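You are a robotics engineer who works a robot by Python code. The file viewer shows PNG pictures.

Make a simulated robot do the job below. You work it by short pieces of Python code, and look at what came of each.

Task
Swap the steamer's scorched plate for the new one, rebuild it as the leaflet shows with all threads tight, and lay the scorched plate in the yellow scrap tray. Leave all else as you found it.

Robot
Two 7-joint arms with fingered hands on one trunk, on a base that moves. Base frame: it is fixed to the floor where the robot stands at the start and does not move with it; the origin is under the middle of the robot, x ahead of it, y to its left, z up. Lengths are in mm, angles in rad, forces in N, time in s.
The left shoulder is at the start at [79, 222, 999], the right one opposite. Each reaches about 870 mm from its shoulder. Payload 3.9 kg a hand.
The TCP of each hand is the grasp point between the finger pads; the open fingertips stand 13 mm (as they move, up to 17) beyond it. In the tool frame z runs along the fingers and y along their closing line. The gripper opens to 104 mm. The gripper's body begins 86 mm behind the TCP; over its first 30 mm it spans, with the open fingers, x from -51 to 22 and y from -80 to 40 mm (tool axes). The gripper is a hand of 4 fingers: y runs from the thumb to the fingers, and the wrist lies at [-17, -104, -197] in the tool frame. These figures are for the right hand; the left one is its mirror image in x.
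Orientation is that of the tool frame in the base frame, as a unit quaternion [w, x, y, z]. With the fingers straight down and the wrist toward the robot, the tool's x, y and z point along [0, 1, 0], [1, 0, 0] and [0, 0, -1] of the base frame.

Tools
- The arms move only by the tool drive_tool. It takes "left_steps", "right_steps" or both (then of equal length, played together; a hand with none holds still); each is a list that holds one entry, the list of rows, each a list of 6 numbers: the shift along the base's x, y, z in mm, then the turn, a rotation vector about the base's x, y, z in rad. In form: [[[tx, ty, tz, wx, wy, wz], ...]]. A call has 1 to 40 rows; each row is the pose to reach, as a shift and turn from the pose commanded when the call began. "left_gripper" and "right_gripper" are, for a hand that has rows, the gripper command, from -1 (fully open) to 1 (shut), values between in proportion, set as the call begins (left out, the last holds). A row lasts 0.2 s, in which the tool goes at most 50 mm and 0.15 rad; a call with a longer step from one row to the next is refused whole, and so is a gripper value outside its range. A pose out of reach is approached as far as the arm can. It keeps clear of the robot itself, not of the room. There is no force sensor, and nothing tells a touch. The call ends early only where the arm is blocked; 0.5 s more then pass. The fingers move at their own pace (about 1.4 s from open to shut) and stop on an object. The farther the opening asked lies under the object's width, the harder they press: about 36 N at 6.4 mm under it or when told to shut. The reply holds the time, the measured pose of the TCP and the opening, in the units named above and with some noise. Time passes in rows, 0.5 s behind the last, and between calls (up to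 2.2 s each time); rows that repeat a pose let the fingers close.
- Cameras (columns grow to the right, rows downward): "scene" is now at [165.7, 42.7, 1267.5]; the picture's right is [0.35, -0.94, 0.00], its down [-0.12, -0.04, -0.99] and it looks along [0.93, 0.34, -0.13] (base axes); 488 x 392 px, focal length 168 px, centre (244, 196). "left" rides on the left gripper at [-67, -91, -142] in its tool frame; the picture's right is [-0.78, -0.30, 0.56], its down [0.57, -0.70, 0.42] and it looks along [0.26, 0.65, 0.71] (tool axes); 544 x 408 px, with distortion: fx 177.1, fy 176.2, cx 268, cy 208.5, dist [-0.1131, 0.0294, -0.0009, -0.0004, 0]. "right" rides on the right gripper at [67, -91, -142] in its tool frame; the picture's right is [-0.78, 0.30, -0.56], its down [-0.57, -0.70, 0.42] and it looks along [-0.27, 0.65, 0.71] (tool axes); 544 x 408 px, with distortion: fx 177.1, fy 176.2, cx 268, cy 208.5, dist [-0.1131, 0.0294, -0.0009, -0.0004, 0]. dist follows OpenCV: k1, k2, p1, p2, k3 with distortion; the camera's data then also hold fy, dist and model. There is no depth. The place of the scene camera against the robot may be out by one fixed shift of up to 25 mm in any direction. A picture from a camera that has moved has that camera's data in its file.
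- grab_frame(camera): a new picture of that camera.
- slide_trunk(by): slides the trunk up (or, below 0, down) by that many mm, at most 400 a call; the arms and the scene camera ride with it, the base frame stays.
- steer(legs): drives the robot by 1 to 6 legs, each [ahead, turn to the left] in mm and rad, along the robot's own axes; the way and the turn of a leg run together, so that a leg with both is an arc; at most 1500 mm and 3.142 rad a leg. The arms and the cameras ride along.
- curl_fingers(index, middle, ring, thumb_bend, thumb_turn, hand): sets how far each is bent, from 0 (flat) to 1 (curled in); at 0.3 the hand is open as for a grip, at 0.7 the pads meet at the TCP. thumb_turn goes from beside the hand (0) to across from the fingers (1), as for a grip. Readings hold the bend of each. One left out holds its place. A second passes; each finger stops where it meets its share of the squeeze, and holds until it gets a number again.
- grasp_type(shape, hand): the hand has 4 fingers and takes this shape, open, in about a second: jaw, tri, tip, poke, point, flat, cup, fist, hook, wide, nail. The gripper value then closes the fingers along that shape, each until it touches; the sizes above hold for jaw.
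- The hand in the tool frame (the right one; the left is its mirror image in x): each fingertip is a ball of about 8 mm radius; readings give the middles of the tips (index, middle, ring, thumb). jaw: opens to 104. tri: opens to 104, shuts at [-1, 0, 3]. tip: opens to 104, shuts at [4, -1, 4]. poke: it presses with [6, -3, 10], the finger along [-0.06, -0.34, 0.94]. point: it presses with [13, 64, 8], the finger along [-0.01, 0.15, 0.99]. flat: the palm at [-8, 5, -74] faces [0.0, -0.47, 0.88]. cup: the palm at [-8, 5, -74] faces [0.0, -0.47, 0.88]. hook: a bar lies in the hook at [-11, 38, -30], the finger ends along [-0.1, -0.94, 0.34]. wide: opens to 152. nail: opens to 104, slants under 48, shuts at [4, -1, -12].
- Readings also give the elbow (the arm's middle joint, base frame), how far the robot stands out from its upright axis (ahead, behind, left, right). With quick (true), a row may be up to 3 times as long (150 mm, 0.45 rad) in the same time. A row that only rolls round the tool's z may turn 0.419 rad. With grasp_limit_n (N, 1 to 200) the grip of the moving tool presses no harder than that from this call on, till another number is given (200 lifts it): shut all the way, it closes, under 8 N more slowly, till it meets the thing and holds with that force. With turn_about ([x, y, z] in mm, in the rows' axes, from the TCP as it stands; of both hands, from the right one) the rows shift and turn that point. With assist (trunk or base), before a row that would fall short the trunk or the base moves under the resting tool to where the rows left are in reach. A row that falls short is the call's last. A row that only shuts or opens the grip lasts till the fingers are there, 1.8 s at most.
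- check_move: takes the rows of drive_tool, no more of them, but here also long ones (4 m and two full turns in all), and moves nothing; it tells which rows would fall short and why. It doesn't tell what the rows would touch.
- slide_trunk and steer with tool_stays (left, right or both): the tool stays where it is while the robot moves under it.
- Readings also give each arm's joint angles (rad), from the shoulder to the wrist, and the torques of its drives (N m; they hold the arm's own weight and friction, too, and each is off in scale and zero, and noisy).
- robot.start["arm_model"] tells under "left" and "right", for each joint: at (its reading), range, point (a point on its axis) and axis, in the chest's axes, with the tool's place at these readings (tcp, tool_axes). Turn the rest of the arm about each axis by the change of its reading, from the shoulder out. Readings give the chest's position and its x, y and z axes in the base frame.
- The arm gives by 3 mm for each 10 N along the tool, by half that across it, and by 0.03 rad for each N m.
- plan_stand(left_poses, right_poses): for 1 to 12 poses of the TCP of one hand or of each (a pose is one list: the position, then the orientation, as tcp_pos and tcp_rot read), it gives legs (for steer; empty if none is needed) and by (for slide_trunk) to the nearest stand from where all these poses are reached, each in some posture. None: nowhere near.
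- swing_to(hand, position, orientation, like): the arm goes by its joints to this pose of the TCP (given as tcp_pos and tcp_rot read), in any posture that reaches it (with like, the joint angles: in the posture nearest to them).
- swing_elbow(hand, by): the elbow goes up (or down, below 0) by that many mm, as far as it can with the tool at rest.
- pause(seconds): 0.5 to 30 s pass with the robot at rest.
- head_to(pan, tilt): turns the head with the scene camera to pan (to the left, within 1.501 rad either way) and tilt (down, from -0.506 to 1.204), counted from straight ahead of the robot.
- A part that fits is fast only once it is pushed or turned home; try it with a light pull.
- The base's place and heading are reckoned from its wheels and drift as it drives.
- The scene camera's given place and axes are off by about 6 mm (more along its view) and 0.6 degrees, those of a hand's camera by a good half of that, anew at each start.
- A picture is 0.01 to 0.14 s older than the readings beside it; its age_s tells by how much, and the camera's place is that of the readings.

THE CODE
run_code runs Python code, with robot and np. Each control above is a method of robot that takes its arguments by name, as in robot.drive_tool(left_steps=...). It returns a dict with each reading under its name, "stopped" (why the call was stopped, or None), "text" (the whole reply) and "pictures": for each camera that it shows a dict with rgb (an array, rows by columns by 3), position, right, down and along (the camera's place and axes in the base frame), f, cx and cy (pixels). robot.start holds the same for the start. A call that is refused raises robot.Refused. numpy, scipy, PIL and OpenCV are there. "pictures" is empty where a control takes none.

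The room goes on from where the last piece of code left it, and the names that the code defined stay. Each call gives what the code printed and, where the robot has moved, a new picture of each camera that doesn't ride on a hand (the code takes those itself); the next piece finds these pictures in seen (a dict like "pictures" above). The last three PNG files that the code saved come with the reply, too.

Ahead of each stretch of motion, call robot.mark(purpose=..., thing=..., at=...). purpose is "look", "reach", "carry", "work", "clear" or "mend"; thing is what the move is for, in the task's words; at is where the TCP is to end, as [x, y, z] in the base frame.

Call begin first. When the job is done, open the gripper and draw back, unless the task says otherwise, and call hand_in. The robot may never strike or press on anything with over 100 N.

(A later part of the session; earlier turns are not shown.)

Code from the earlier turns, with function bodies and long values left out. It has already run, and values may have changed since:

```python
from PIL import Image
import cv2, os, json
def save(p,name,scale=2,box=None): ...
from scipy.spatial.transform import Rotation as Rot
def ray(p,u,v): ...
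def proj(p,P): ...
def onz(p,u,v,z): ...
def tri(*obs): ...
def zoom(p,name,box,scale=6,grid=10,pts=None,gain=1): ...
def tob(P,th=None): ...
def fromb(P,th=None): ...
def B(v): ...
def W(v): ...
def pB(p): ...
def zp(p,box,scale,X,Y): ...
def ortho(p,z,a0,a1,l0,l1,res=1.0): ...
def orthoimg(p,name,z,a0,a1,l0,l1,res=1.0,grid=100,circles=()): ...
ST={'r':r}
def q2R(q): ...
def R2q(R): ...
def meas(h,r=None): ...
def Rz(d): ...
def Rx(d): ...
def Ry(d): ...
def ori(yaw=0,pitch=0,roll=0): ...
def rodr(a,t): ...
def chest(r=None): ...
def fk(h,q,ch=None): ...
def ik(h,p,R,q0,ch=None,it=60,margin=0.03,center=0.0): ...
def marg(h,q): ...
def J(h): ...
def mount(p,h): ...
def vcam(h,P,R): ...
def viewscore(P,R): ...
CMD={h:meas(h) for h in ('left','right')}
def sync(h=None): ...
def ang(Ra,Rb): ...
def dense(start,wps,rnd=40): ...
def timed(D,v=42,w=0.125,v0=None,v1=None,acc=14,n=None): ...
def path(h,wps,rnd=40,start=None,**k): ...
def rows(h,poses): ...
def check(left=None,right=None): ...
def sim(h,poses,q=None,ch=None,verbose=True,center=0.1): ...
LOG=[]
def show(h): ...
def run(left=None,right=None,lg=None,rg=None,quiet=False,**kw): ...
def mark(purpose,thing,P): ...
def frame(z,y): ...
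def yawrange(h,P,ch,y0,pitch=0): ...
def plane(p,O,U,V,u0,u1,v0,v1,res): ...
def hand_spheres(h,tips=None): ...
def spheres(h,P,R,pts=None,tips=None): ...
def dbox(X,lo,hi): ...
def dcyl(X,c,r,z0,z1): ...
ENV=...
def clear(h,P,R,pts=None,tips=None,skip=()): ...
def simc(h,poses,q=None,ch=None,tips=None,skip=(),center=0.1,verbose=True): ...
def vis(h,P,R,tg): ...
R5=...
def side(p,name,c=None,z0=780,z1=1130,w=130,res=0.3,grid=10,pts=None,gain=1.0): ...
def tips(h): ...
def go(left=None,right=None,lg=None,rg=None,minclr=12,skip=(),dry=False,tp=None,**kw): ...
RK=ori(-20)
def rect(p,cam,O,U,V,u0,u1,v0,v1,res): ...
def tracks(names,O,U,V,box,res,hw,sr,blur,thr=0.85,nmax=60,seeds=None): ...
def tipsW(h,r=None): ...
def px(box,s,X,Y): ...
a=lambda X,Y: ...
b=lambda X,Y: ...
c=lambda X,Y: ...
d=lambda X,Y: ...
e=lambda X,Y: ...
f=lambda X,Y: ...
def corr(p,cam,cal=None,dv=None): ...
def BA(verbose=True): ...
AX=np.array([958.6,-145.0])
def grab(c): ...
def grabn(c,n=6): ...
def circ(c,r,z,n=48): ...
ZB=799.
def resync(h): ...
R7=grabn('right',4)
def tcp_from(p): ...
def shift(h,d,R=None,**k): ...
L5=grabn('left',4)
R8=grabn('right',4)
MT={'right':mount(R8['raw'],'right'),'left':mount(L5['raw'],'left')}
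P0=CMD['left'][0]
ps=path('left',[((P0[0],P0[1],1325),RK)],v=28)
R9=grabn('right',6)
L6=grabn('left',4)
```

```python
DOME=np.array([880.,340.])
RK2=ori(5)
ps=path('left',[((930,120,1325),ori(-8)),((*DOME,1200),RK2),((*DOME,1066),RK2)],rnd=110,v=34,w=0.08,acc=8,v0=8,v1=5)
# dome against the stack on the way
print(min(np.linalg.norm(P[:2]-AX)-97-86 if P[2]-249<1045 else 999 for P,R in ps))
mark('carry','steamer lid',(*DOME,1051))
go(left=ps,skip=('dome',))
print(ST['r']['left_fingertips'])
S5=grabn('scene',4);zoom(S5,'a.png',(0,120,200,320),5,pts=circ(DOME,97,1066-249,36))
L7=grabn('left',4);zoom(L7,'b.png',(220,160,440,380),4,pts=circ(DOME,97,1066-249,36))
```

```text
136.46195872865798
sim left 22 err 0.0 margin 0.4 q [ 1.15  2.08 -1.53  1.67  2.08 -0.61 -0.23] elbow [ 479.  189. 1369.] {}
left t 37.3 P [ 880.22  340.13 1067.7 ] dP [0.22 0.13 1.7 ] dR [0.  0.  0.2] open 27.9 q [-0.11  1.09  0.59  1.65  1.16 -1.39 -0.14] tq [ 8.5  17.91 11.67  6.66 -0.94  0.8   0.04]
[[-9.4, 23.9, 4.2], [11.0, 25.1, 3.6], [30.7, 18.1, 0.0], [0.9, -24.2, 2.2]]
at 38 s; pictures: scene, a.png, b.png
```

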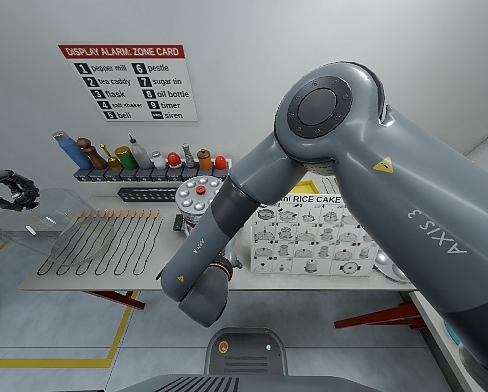

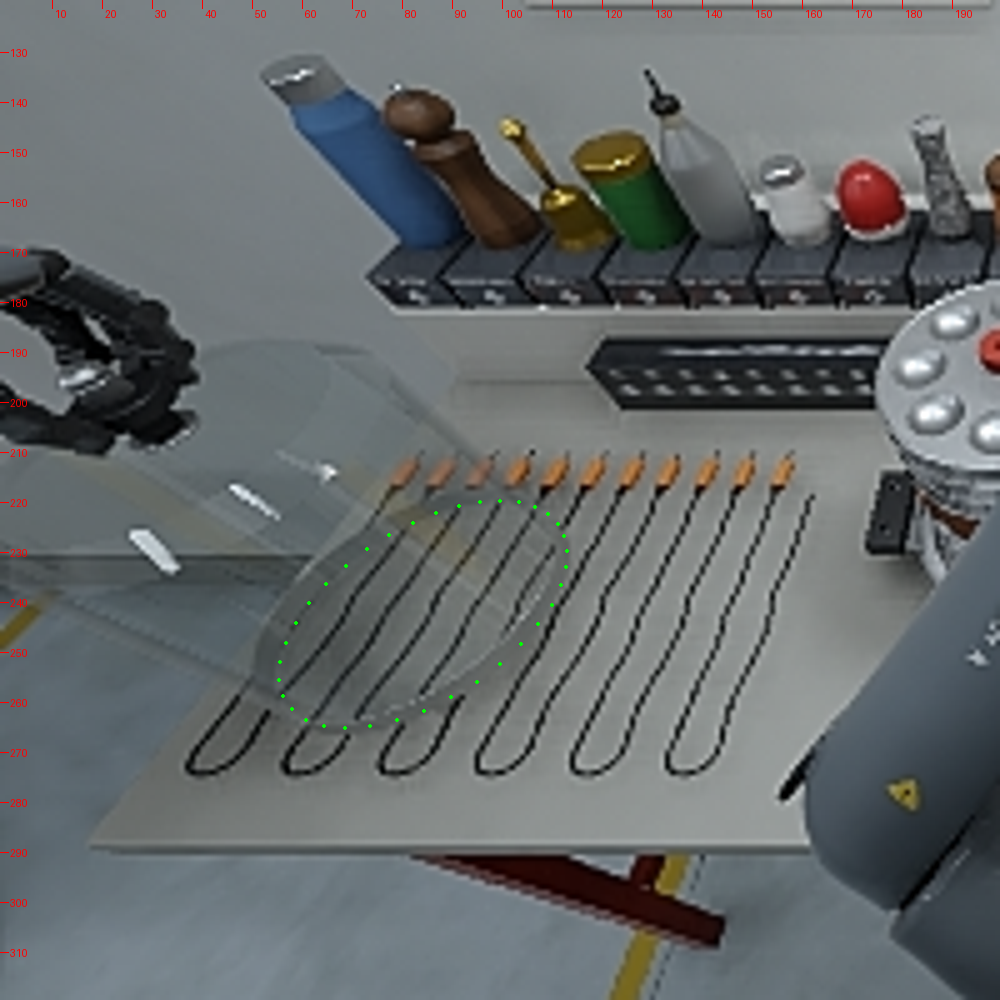

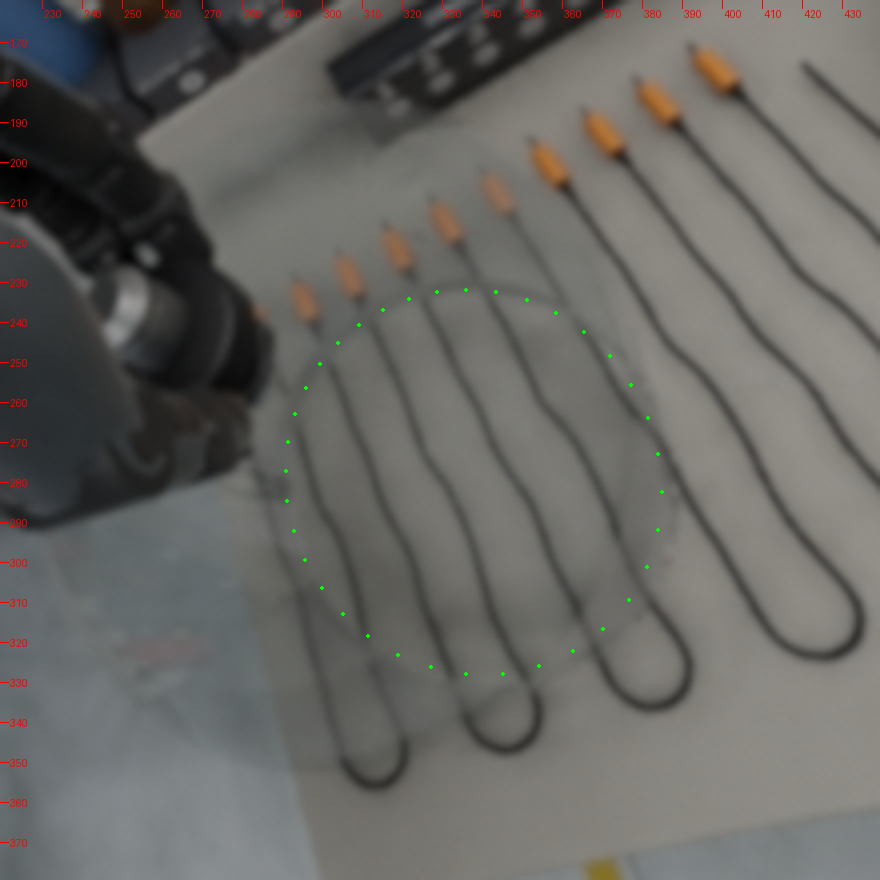

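```python
def wrench(h,r0,r1):
    q=np.array(r1[h+'_joint angles']);P,R,pts,axs=fk(h,q,chest(r1));Jv=np.cross(axs,(P-pts)/1000)
    dt=np.array(r1[h+'_joint torques'])-np.array(r0[h+'_joint torques'])
    sg=np.array([1,1,1,1,.4,.3,.15]);F=np.linalg.lstsq(Jv/sg[:,None],dt/sg,rcond=None)[0];return F.round(1),dt.round(2)
mark('carry','steamer lid',(*DOME,1049))
r0=run(left=shift('left',(0,0,-12),v=8,v1=4))
r1=run(left=shift('left',(0,0,-6),v=3));print(wrench('left',r0,r1),ST['r']['left_fingertips'])
```

```text
left t 38.5 P [ 879.08  339.33 1055.9 ] dP [-0.92 -0.67  1.9 ] dR [-0.03 -0.16  0.2 ] open 27.9 q [-0.12  1.07  0.58  1.65  1.15 -1.37 -0.15] tq [ 8.68 17.68 11.56  7.   -1.04  0.76  0.09]
left t 39.2 P [ 879.03  339.46 1051.  ] dP [-0.97 -0.54  3.  ] dR [ 0.07 -0.09  0.2 ] open 27.9 q [-0.12  1.06  0.58  1.65  1.15 -1.36 -0.15] tq [ 8.22 16.91 11.2   7.11 -1.09  0.75  0.08]
(array([ 0.5,  0.2, -1.3]), array([-0.46, -0.77, -0.36,  0.11, -0.05, -0.01, -0.01])) [[-9.4, 23.9, 4.2], [11.0, 25.1, 3.6], [30.7, 18.1, 0.0], [-0.6, -24.0, 3.5]]
at 39 s; pictures: scene
```

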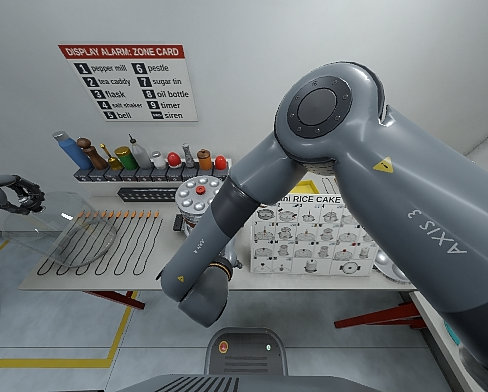

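```python
r2=run(left=shift('left',(0,0,-3),v=3));print(wrench('left',r0,r2),ST['r']['left_fingertips'])
L8=grabn('left',4);zoom(L8,'b.png',(220,160,440,380),4,pts=circ(DOME,97,802,36))
```

```text
left t 39.6 P [ 879.13  339.19 1050.7 ] dP [-0.87 -0.81  5.7 ] dR [ 0.2  -0.28  0.2 ] open 27.9 q [-0.12  1.05  0.58  1.66  1.15 -1.35 -0.15] tq [ 7.89 15.77  9.5   5.82 -0.78  0.62  0.06]
(array([ 2.2,  0.1, -5.1]), array([-0.79, -1.91, -2.06, -1.18,  0.26, -0.14, -0.03])) [[-9.4, 23.9, 4.2], [11.0, 25.1, 3.6], [30.7, 18.1, 0.0], [-0.6, -24.0, 3.5]]
at 40 s; pictures: scene, b.png
```

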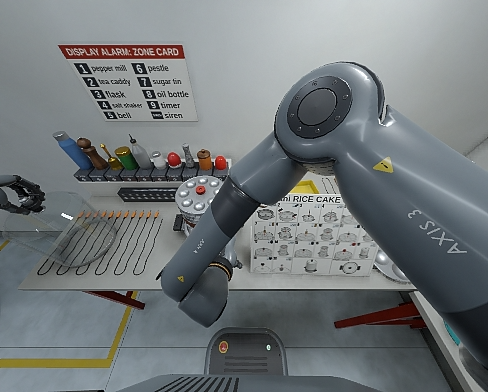

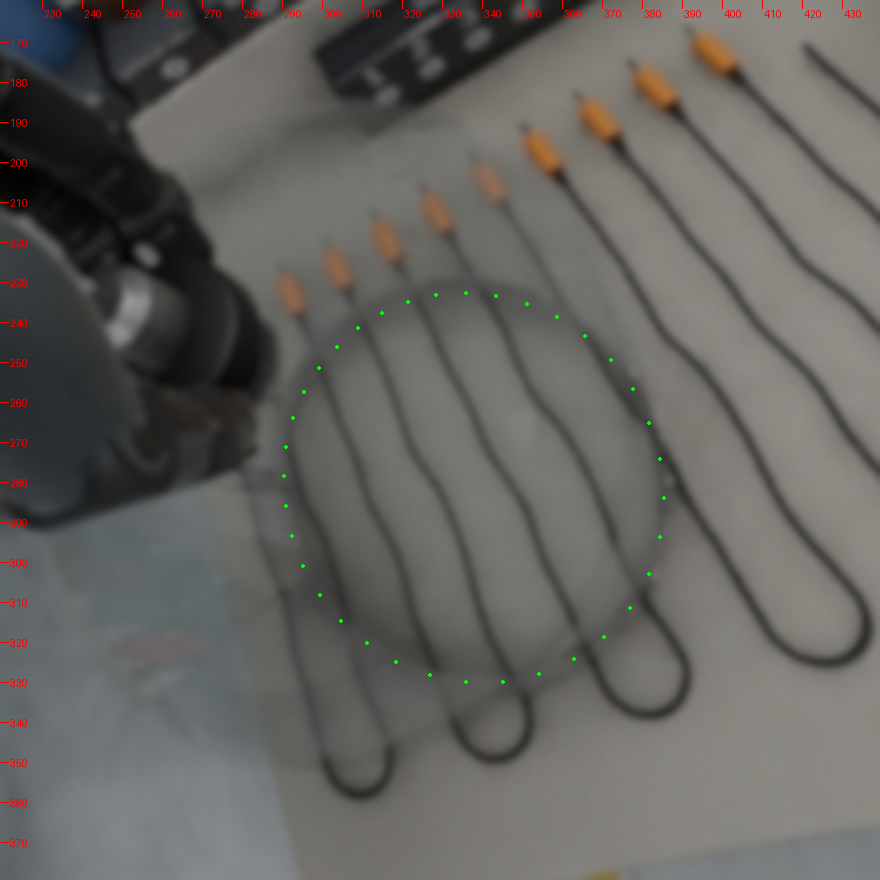

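```python
DOME_GRIP=meas('left')
ENV['dome']=lambda X:np.minimum(dcyl(X,DOME,100,ZB,1030),dcyl(X,DOME,21,ZB,1078))
STACK={'top':1020.5}
ENV['stack']=lambda X:dcyl(X,AX,86,ZB,STACK['top'])
ENV['post']=lambda X:dcyl(X,AX,5,ZB,1038)
ENV['pot']=lambda X:np.minimum(dcyl(X,AX,105,ZB,847),dbox((X-np.r_[AX,0])@Rz(4.2),(-37,-142,ZB),(37,142,854)))
P0=CMD['left'][0]
for y0 in (-120,-150,-180):
    ps=path('left',[((P0[0],P0[1],1130),RK2),((950,0,1130),ori(y0/2)),((*AX,1110),ori(y0)),((*AX,1036),ori(y0))],rnd=40,v=60,w=0.3)
    ps+=[(np.r_[AX,1036],ori(y)) for y in range(y0+15,121,15)]
    print(y0,len(ps));simc('left',ps,skip=('dome','stack','post'));print(check(left=ps))
side(R9,'a.png',z0=1000,z1=1060,w=40,res=0.1,gain=1.2)
zoom(L5,'b.png',(280,240,320,280),20,pts=np.r_[circ(AX,15,1036.5,16),circ(AX,0,1036.5,1)])
```

```text
-120 31
sim left 31 err 0.0 margin 0.01 q [ 2.16  0.52 -2.3   1.59  2.33 -1.48  2.99] elbow [ 754.  -90. 1436.] {}
left hand would fall short: row 30 (row 30: joint 6, 7 at its end (1 is at the shoulder); short by 1.0 mm and 0.07 rad; another posture of the arm reaches the last pose; with assist the robot looks for a place from which the rows are in reach)
left fingertips at the last pose, as now bent (base frame): [[917.0, 288.0, 1034.0], [904.0, 272.0, 1034.0], [899.0, 252.0, 1038.0], [951.0, 254.0, 1035.0]]
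-150 34
sim left 34 err 0.0 margin 0.01 q [ 2.16  0.52 -2.3   1.59  2.33 -1.48  2.99] elbow [ 754.  -90. 1436.] {}
left hand would fall short: row 33 (row 33: joint 6, 7 at its end (1 is at the shoulder); short by 1.0 mm and 0.052 rad; another posture of the arm reaches the last pose; with assist the robot looks for a place from which the rows are in reach)
left fingertips at the last pose, as now bent (base frame): [[917.0, 288.0, 1034.0], [904.0, 272.0, 1034.0], [899.0, 252.0, 1038.0], [951.0, 254.0, 1035.0]]
-180 37
sim left 37 err 0.0 margin 0.01 q [ 2.16  0.52 -2.3   1.59  2.33 -1.48  2.99] elbow [ 754.  -90. 1436.] {}
left hand would fall short: row 15, 16, 17, 18 (row 15: joint 3, 5, 7 at its end (1 is at the shoulder); short by 5.0 mm and 0.611 rad; another posture of the arm reaches the last pose; with assist the robot looks for a place from which the rows are in reach)
left fingertips at the last pose, as now bent (base frame): [[917.0, 288.0, 1034.0], [904.0, 272.0, 1034.0], [899.0, 252.0, 1038.0], [951.0, 254.0, 1035.0]]
at 40 s; pictures: scene, a.png, b.png
```

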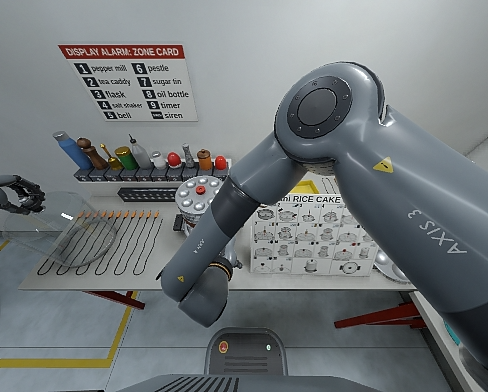

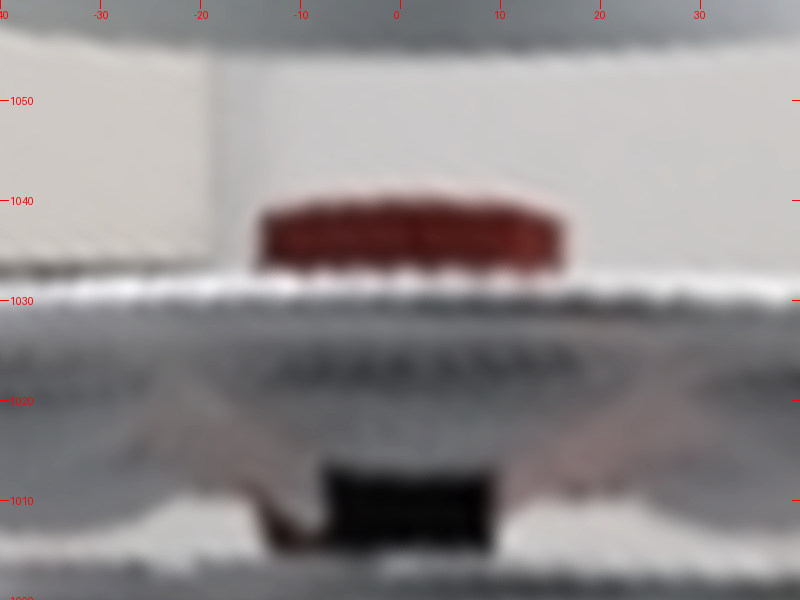

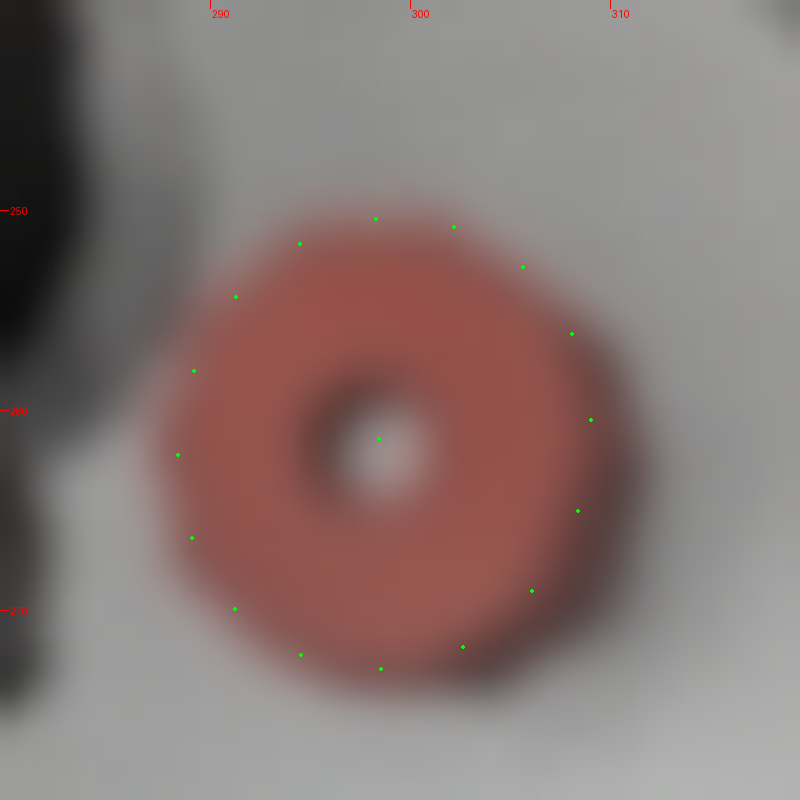

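```python
CMD['left']=(CMD['left'][0]+np.array([-0.4,0,2.1]),CMD['left'][1])
def G(w): return float(np.clip(1-w/52.,-1,1))
P0=CMD['left'][0]
mark('clear','steamer lid',(P0[0],P0[1],1130))
run(left=[(P0+[0,0,1.5],RK2),(P0+[0,0,3],RK2),(P0+[0,0,3.5],RK2)],lg=G(62))
ps=path('left',[((P0[0],P0[1],1135),RK2,25),((945,20,1135),ori(-65),80),((*AX,1095),ori(-130),25),((*AX,1036),ori(-130))],v1=5)
mark('reach','red nut',ps[-1][0])
go(left=ps,skip=('dome','stack','post'))
def fix(h,P,R=None,tol=0.6,gain=1.0,quiet=False):
    "one small row that takes out the measured error against the wanted pose"
    Pm,Rm=meas(h);e=np.array(P,float)-Pm
    er=Rot.from_matrix((R if R is not None else Rm)@Rm.T).as_rotvec()
    if np.linalg.norm(e)>tol or np.linalg.norm(er)>0.01:
        run(**{h:[(CMD[h][0]+gain*e,Rot.from_rotvec(er*gain).as_matrix()@CMD[h][1] if np.linalg.norm(er)>0.006 else CMD[h][1])]},quiet=quiet)
L9=grabn('left',4);zoom(L9,'b.png',(200,150,420,370),4,pts=np.r_[circ(AX,15,1037.5,12),tipsW('left')])
R10=grabn('right',4);side(R10,'a.png',z0=990,z1=1090,w=70,res=0.15,gain=1.2,pts=tipsW('left'))
```

```text
left t 40.8 P [ 880.27  339.99 1050.9 ] dP [ 0.67 -0.01  0.3 ] dR [ 0.07 -0.09  0.2 ] open 60.4 q [-0.12  1.06  0.58  1.65  1.15 -1.36 -0.15] tq [ 7.58 16.25  9.54  5.59 -0.83  0.42  0.08]
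sim left 24 err 0.0 margin 0.3 q [ 1.15  0.98 -0.96  1.53  2.1  -1.63 -1.47] elbow [ 732.   98. 1237.] {}
left t 46.8 P [ 958.32 -144.45 1037.7 ] dP [-0.28  0.55  1.7 ] dR [-0.51  0.05  0.19] open 62.4 q [ 0.96  0.85 -0.66  1.54  1.9  -1.79 -1.4 ] tq [17.36  6.75 10.09  3.93  0.04  0.01  0.06]
at 47 s; pictures: scene, b.png, a.png
```

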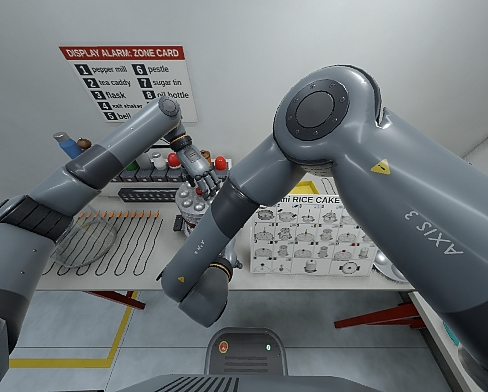

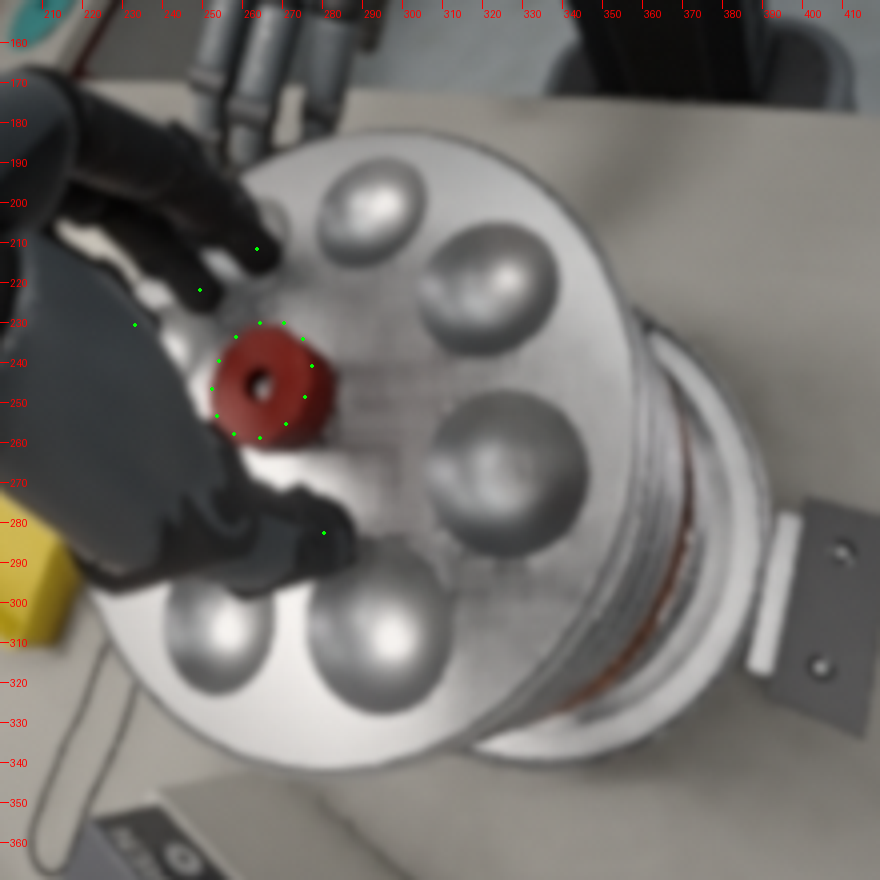

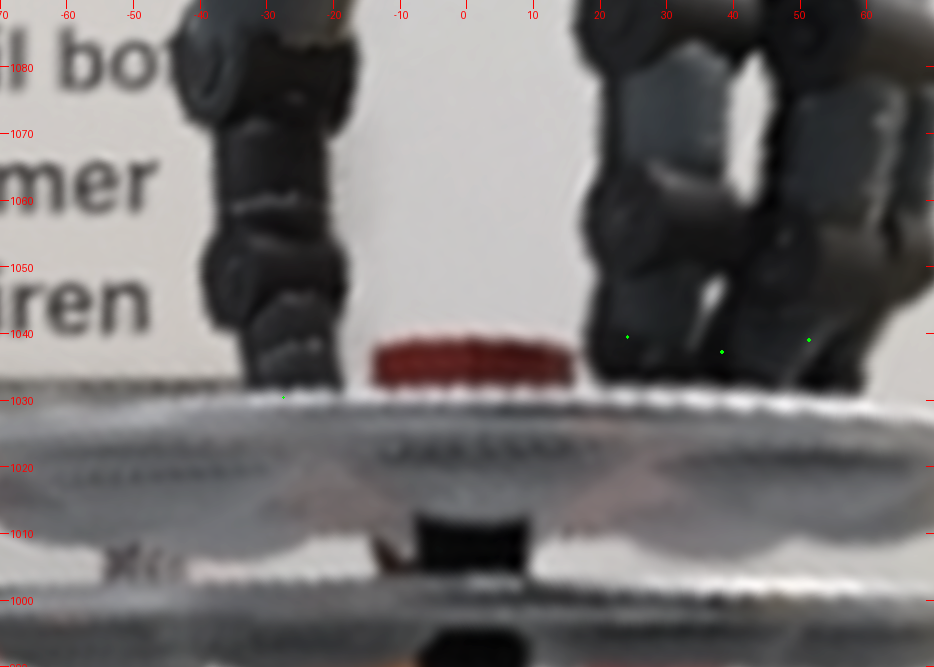

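```python
mark('work','red nut',(*AX,1035.5))
Pn=CMD['left'][0]+np.array([0.2,-0.5,-2.2])
run(left=[(Pn,ori(-130))])
r0=run(lg=1,grasp_limit_n=40);print(ST['r']['left_fingertips'])
La=grabn('left',3)
r1=run(left=[(Pn,ori(y)) for y in (-127,-121,-113,-105,-100)]);print(ST['r']['left_fingertips'],wrench('left',r0,r1))
Lb=grabn('left',3)
def pair(ims,name):
    Wd=sum(i.width for i in ims);o=Image.new('RGB',(Wd,max(i.height for i in ims)));x=0
    for i in ims:o.paste(i,(x,0));x+=i.width
    o.save(name)
pair([orthoimg(p,None,1020,850,1070,-250,-20,0.4,grid=50) for p in (La,Lb)],'a.png')
R11=grabn('right',4);pair([side(p,None,z0=740,z1=1080,w=150,res=0.5) for p in (R10,R11)],'b.png')
```

```text
left t 47.3 P [ 959.5 -146.2 1035.2] dP [ 0.7 -0.7  1.4] dR [-0.51  0.05  0.19] open 62.4 q [ 0.96  0.85 -0.67  1.53  1.9  -1.79 -1.4 ] tq [17.74  5.94 10.25  3.64 -0.03 -0.06  0.07]
left t 49.6 P [ 958.28 -144.54 1034.8 ] dP [-0.52  0.96  1.  ] dR [-0.45  0.15  0.3 ] open 15.6 q [ 0.96  0.85 -0.67  1.53  1.9  -1.78 -1.4 ] tq [18.08  5.41 10.42  4.59  0.56  0.18  0.03]
[[-8.9, 15.6, 3.6], [10.5, 17.6, 3.2], [30.5, 9.1, 1.1], [0.0, -21.6, 3.9]]
left t 51.1 P [ 957.05 -145.07 1034.7 ] dP [-1.75  0.43  0.9 ] dR [-0.26  0.32 -0.63] open 13.8 q [ 0.83  1.   -0.61  1.76  1.84 -1.47 -0.96] tq [17.03  6.66 11.72  2.82 -0.99  1.22  0.07]
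[[-8.9, 14.4, 3.6], [10.8, 17.9, 4.6], [30.5, 9.1, 1.1], [5.4, -20.6, 2.4]] (array([ 6.8,  0.9, -2.3]), array([-1.05,  1.25,  1.3 , -1.77, -1.55,  1.04,  0.04]))
at 52 s; pictures: scene, a.png, b.png
```

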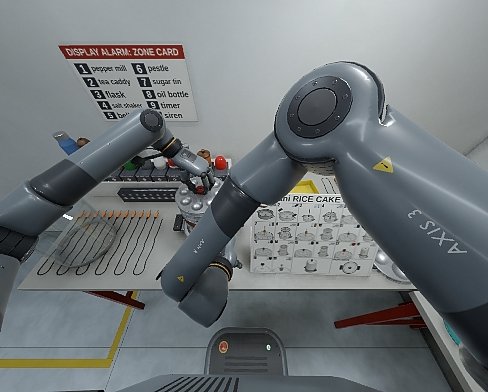

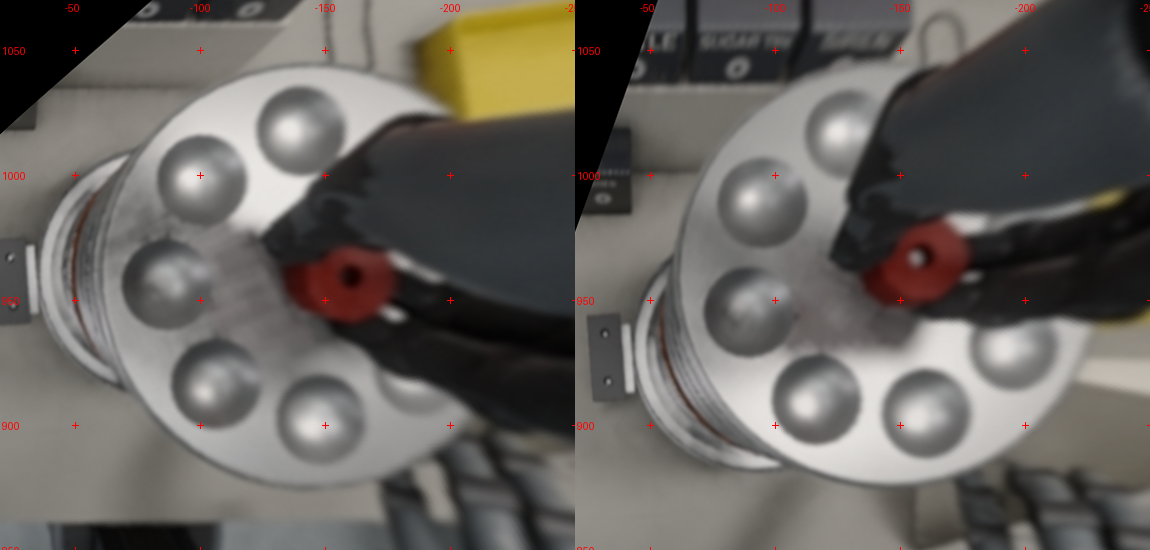

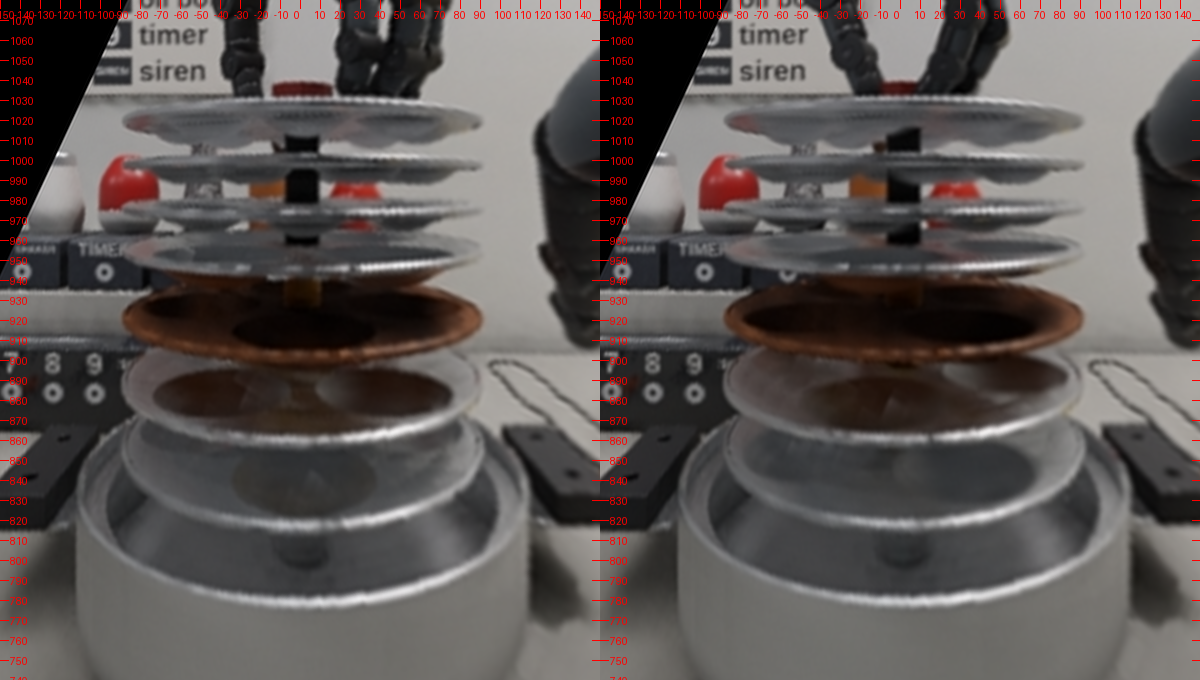

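```python
R12=grabn('right',8);Lc=grabn('left',4)
PZ=[857.5,889.5,921.5,953.5,975.5,997.5,1019.5]
pair([side(p,None,z0=800,z1=1050,w=100,res=0.25,gain=1.6) for p in (R9,R12)],'a.png')
ims=[np.concatenate([ortho(p,z+1,865,1050,-240,-50,0.5) for z in PZ[:4]],1) for p in (R9,R12)]
Image.fromarray(np.clip(np.concatenate(ims,0)*1.7,0,255).astype(np.uint8)).save('b.png')
pair([orthoimg(p,None,1020,850,1070,-250,-20,0.4,grid=50) for p in (L6,Lc)],'c.png')
```

```text
at 52 s; pictures: a.png, b.png, c.png
```

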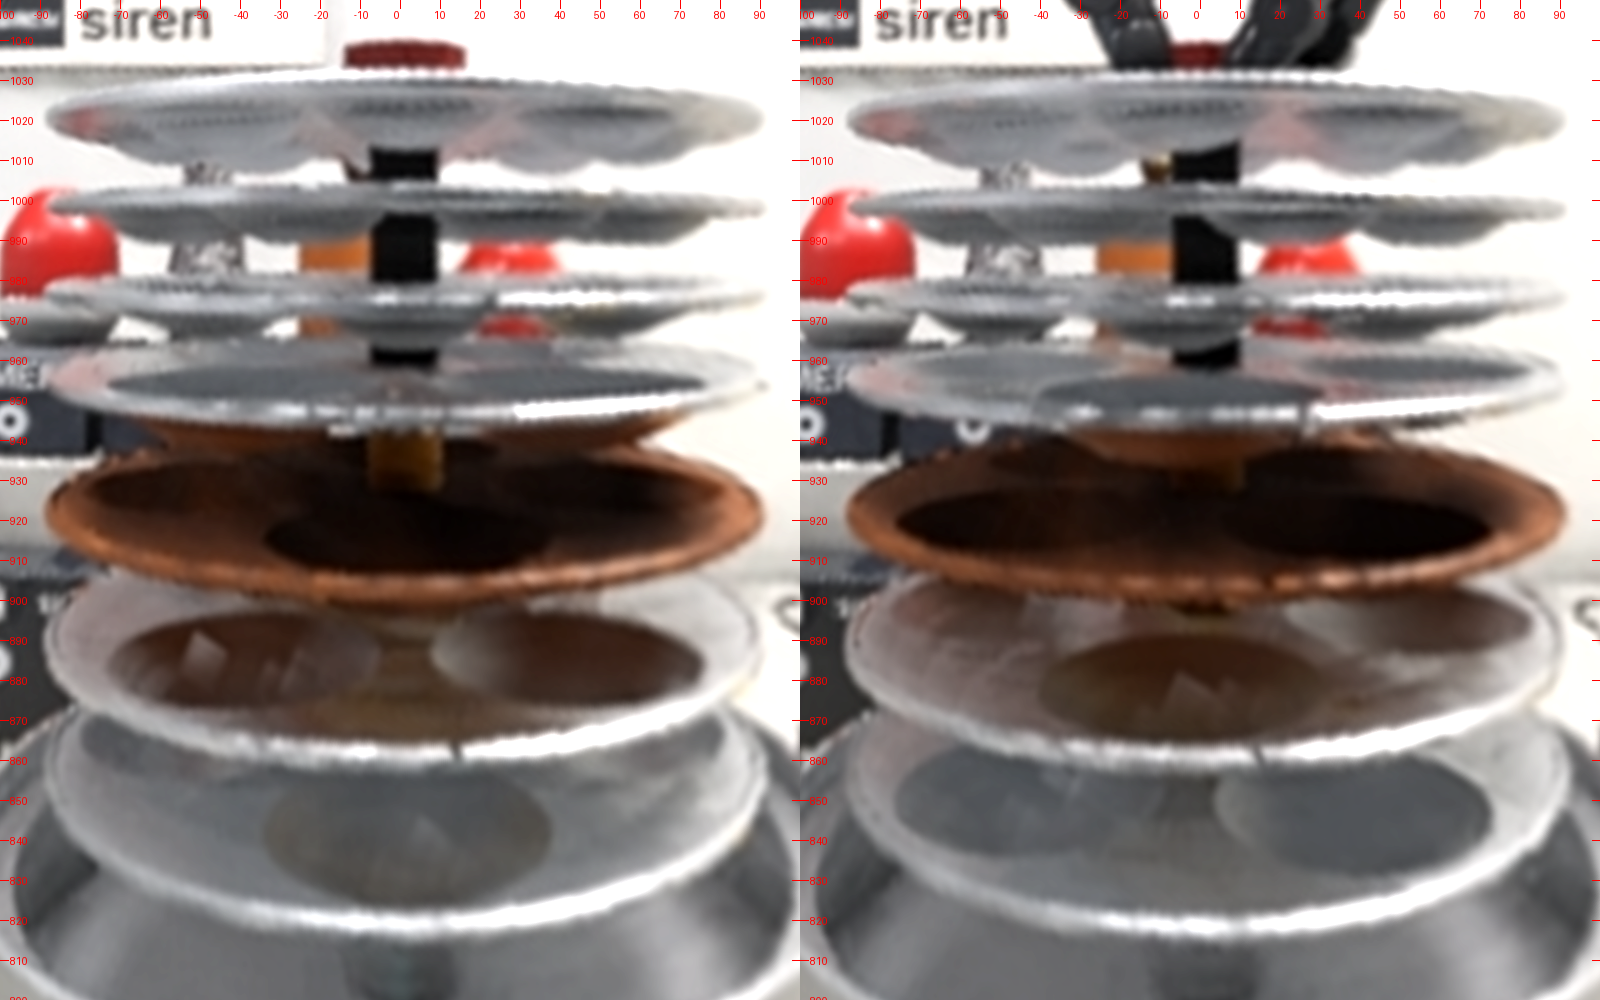

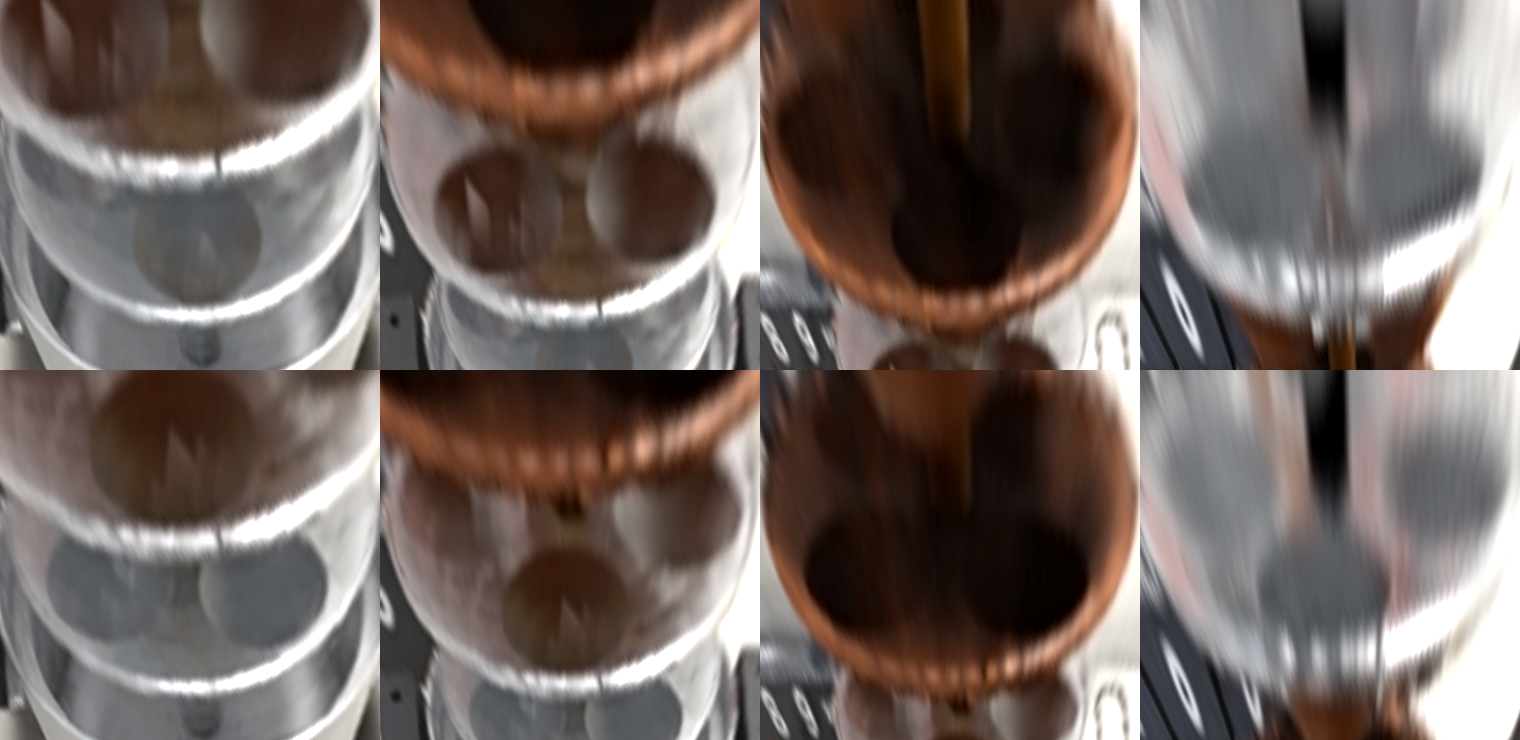

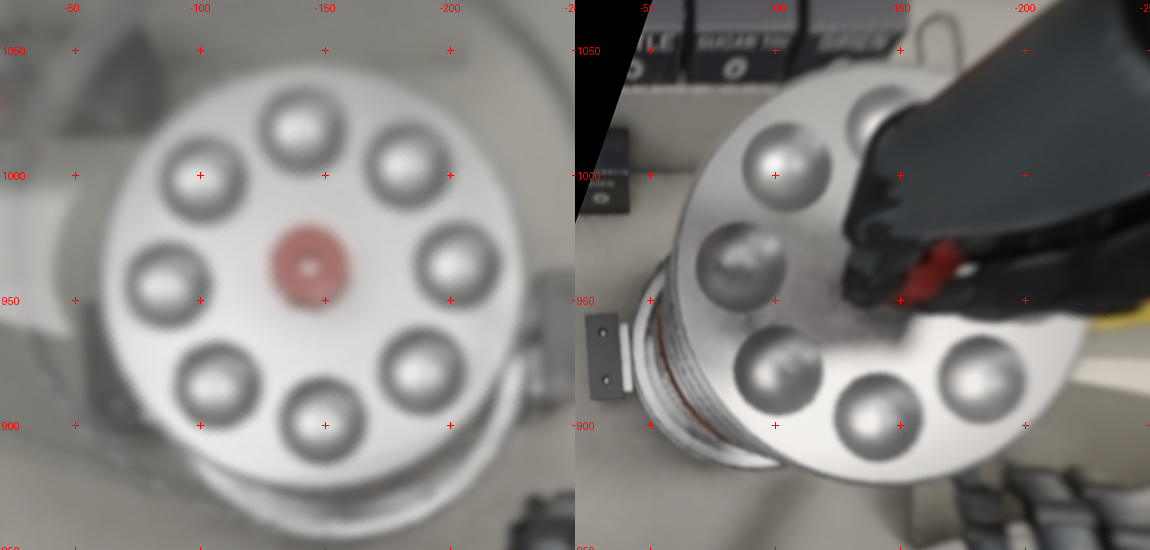

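```python
r=robot.pause(seconds=0.5);ST['r']=r;print(r['text'])
Ld=grabn('left',4);zoom(Ld,'b.png',(200,170,360,330),6,pts=np.r_[circ(AX,15,1037.5,12),tipsW('left')],gain=1.5)
R13=grabn('right',4);side(R13,'a.png',z0=1000,z1=1130,w=80,res=0.17,gain=1.4,pts=tipsW('left'))
```

```text
clock: 52.4
left_tcp_pos: [929.3, 266.6, 1035.8]
left_tcp_rot: [0.003, 0.992, 0.127, 0.0]
left_opening: 11.1
left_shape: jaw
left_bend: [0.68, 0.66, 0.71, 0.63, 0.97]
left_fingertips: [[-7.5, 11.4, 2.9], [10.7, 13.6, 3.9], [29.9, 6.4, 0.8], [-6.9, -13.5, 1.0]]
left_joint angles: [0.822, 1.005, -0.606, 1.766, 1.84, -1.459, -0.951]
left_joint torques: [16.32, 6.95, 11.12, 2.54, -0.96, 0.92, -0.06]
left_elbow: [573.0, 402.9, 1180.2]
right_tcp_pos: [847.9, 97.7, 931.0]
right_tcp_rot: [0.294, 0.462, 0.836, 0.03]
right_opening: 103.8
right_shape: jaw
right_bend: [0.3, 0.3, 0.3, 0.3, 0.98]
right_fingertips: [[11.7, 59.3, 3.4], [-11.0, 60.7, 4.3], [-35.8, 60.4, 0.1], [0.1, -60.2, 1.0]]
right_joint angles: [2.002, 0.009, -1.96, 1.859, -2.135, 1.623, -1.049]
right_joint torques: [11.31, 6.6, 4.49, 0.0, -0.09, 0.92, 0.13]
right_elbow: [846.1, -32.6, 1347.8]
trunk travel left (down, up): [-709.0, 231.0]
robot x, y, heading: [504.8, -99.7, 0.426]
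stands out: [625.0, 242.0, 509.0, 298.0]
chest position: [503.1, -101.4, 1254.8]
chest axes: [[0.9087, 0.4174, 0.0011], [-0.4174, 0.9087, -0.0005], [-0.0012, 0.0, 1.0]]
head pan, tilt: [0.002, 0.85]
at 52 s; pictures: scene, b.png, a.png
```

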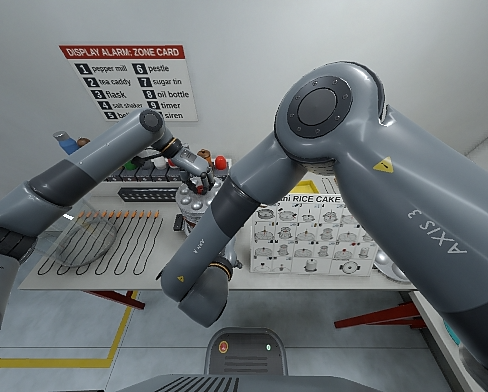

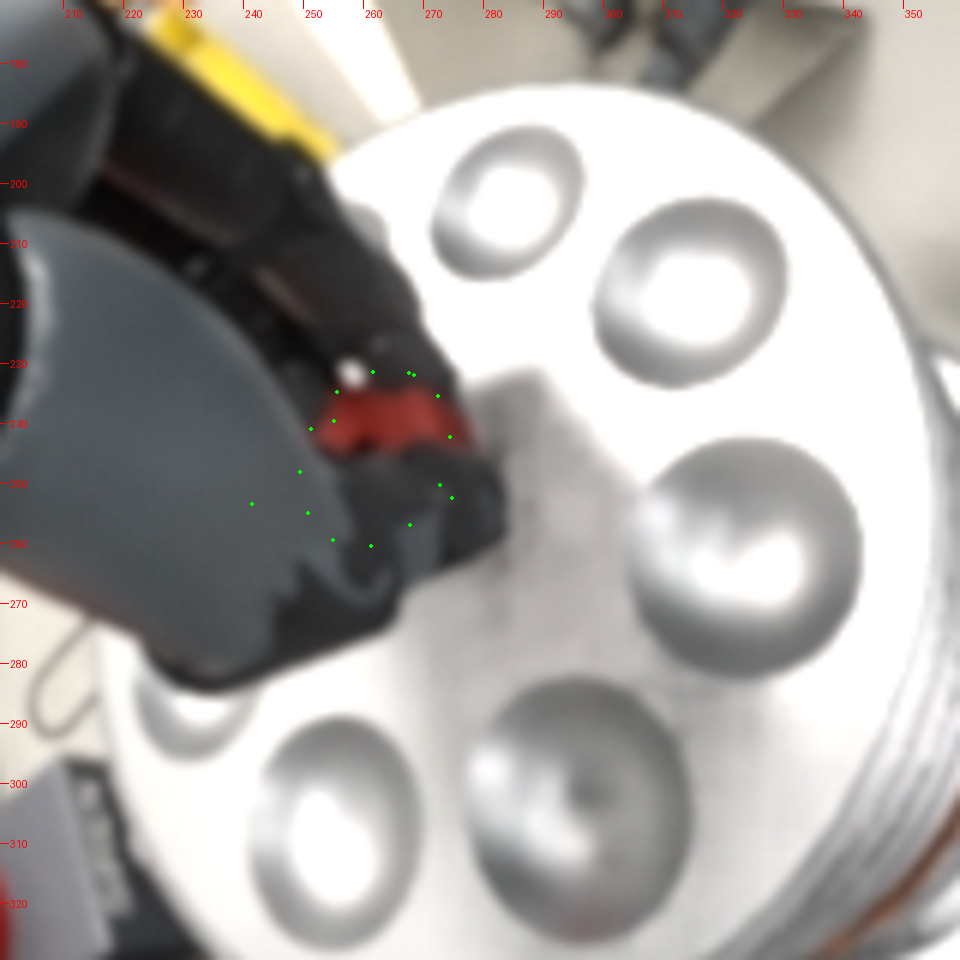

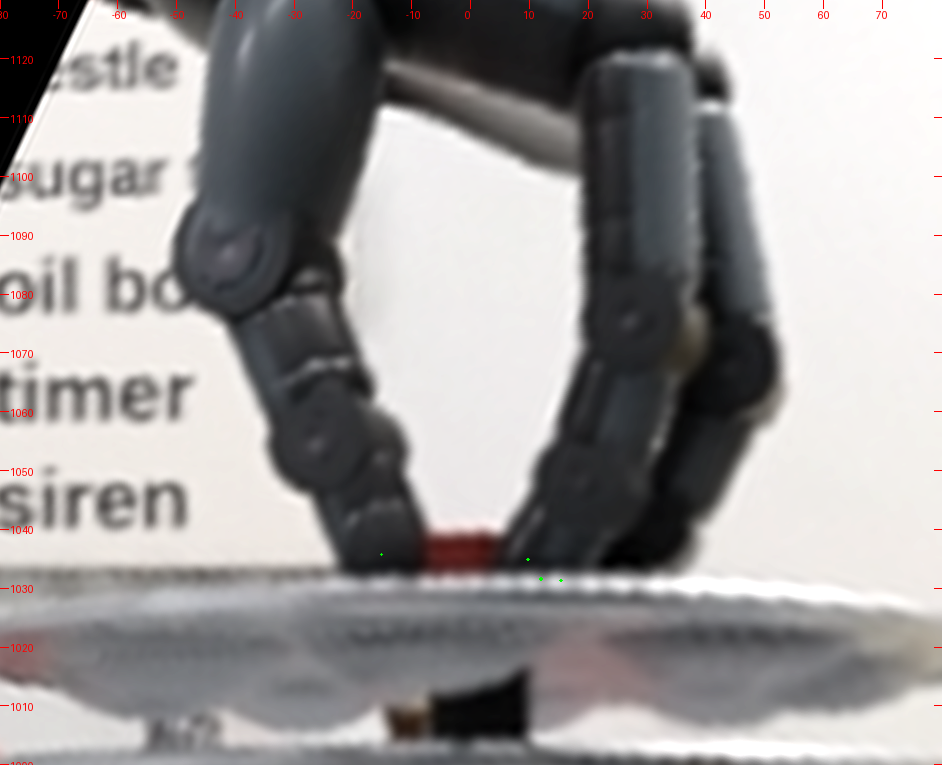

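```python
mark('mend','red nut and post',(*AX,1035))
run(lg=G(48),quiet=True)
Pn=np.array([958.8,-145.2,1034.0])
run(left=path('left',[(Pn,ori(-60))],w=0.14,v=42))
r0=run(lg=1,grasp_limit_n=18);print(ST['r']['left_fingertips'])
def cupangle(p,z=1020.5,c=None,R=58.5,n=8,rr=17.5):
    "angle of the cup pattern, from the edges of the cups"
    c=AX if c is None else c;g=cv2.GaussianBlur(np.asarray(p['rgb'],np.float32).mean(2),(0,0),0.7);best=[]
    t=np.linspace(0,2*np.pi,32,endpoint=False)
    for a in np.arange(0,360/n,0.5):
        s=0
        for k in range(n):
            b=np.radians(a+k*360/n);cc=c+R*np.array([np.cos(b),np.sin(b)])
            v=[cv2.remap(g,*proj(p,circ(cc,rr+d,z,32)).astype(np.float32).T[:,None,:],cv2.INTER_LINEAR)[0] for d in (-1.5,1.5)]
            s+=np.clip(v[1]-v[0],-15,15).mean()
        best.append(s)
    return np.arange(0,360/n,0.5)[int(np.argmax(best))]
print('L6',cupangle(L6),'Ld',cupangle(Ld),'now',cupangle(grab('left')))
r1=run(left=[(Pn,ori(y)) for y in (-63,-70,-79,-88,-95,-100)]);print(ST['r']['left_fingertips'],wrench('left',r0,r1))
Le=grabn('left',2);print(cupangle(Le));orthoimg(Le,'a.png',1020,850,1070,-250,-20,0.4,grid=50)
```

```text
left t 55.8 P [ 960.16 -144.52 1034.7 ] dP [1.36 0.68 0.7 ] dR [-0.23 -0.01  0.03] open 47.9 q [ 0.66  1.17 -0.6   2.08  1.46 -1.1  -0.16] tq [13.32  7.36 10.98  2.59 -0.92  0.46  0.09]
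left t 57.3 P [ 958.89 -145.37 1034.3 ] dP [ 0.09 -0.17  0.3 ] dR [-0.23  0.1  -0.12] open 25.2 q [ 0.65  1.17 -0.6   2.08  1.46 -1.1  -0.16] tq [13.9   7.72 11.37  3.1  -0.89  0.57  0.05]
[[-7.3, 19.1, 3.9], [11.0, 19.3, 4.0], [31.1, 14.1, 1.0], [0.1, -21.1, 1.9]]
L6 4.0 Ld 40.0 now 40.5
left t 59.0 P [ 960.09 -145.15 1035.1 ] dP [1.29 0.05 1.1 ] dR [-0.36 -0.01  0.07] open 18.9 q [ 0.82  1.   -0.61  1.76  1.84 -1.45 -0.95] tq [16.85  5.95 10.84  4.18  0.13  0.36  0.  ]
[[-7.9, 14.8, 3.6], [10.9, 15.5, 3.6], [30.2, 11.5, 0.6], [-3.0, -16.7, 2.2]] (array([-2.9, -2.2,  3.4]), array([ 2.95, -1.77, -0.53,  1.08,  1.02, -0.21, -0.05]))
19.5
at 59 s; pictures: scene, a.png
```

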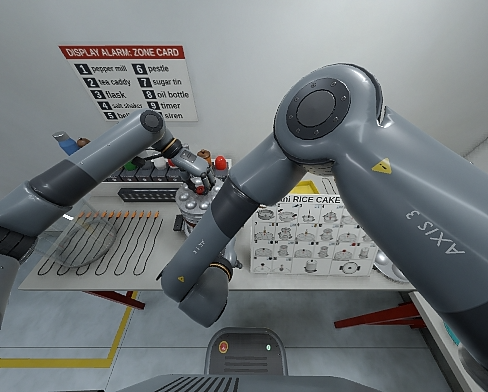

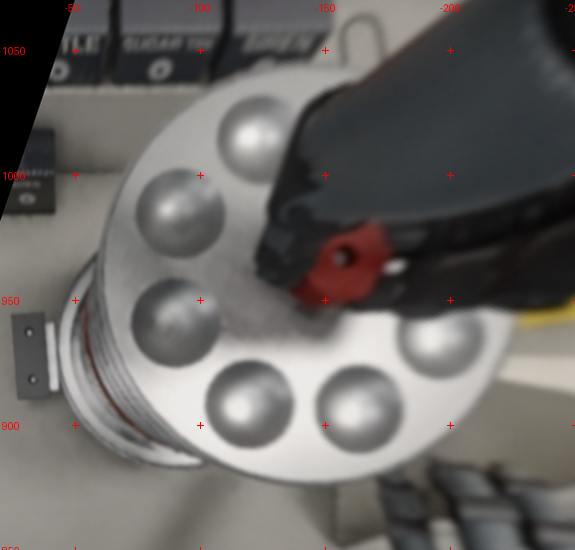

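```python
print('now',cupangle(grab('left')))
r2=run(left=[(Pn,ori(y)) for y in (-104,-111,-118,-125,-130)]);print(ST['r']['left_fingertips'],wrench('left',r0,r2))
for i in range(3): print(cupangle(grab('left')))
Le=grabn('left',2);orthoimg(Le,'a.png',1020,850,1070,-250,-20,0.4,grid=50)
R14=grabn('right',4);pair([side(p,None,z0=740,z1=1080,w=150,res=0.5) for p in (R10,R14)],'b.png')
```

```text
now 19.5
left t 60.3 P [ 958.46 -144.62 1034.6 ] dP [-0.34  0.58  0.6 ] dR [-0.51  0.05  0.54] open 17.4 q [ 0.96  0.85 -0.67  1.54  1.91 -1.78 -1.4 ] tq [19.07  4.21  9.8   4.05  0.32  0.27 -0.18]
[[-7.9, 14.0, 3.3], [10.9, 15.5, 3.6], [29.8, 10.4, 2.0], [-3.2, -16.2, 2.5]] (array([-3.2, -3.8,  4.9]), array([ 5.17, -3.51, -1.57,  0.95,  1.21, -0.3 , -0.23]))
6.5
7.0
7.0
at 60 s; pictures: scene, a.png, b.png
```

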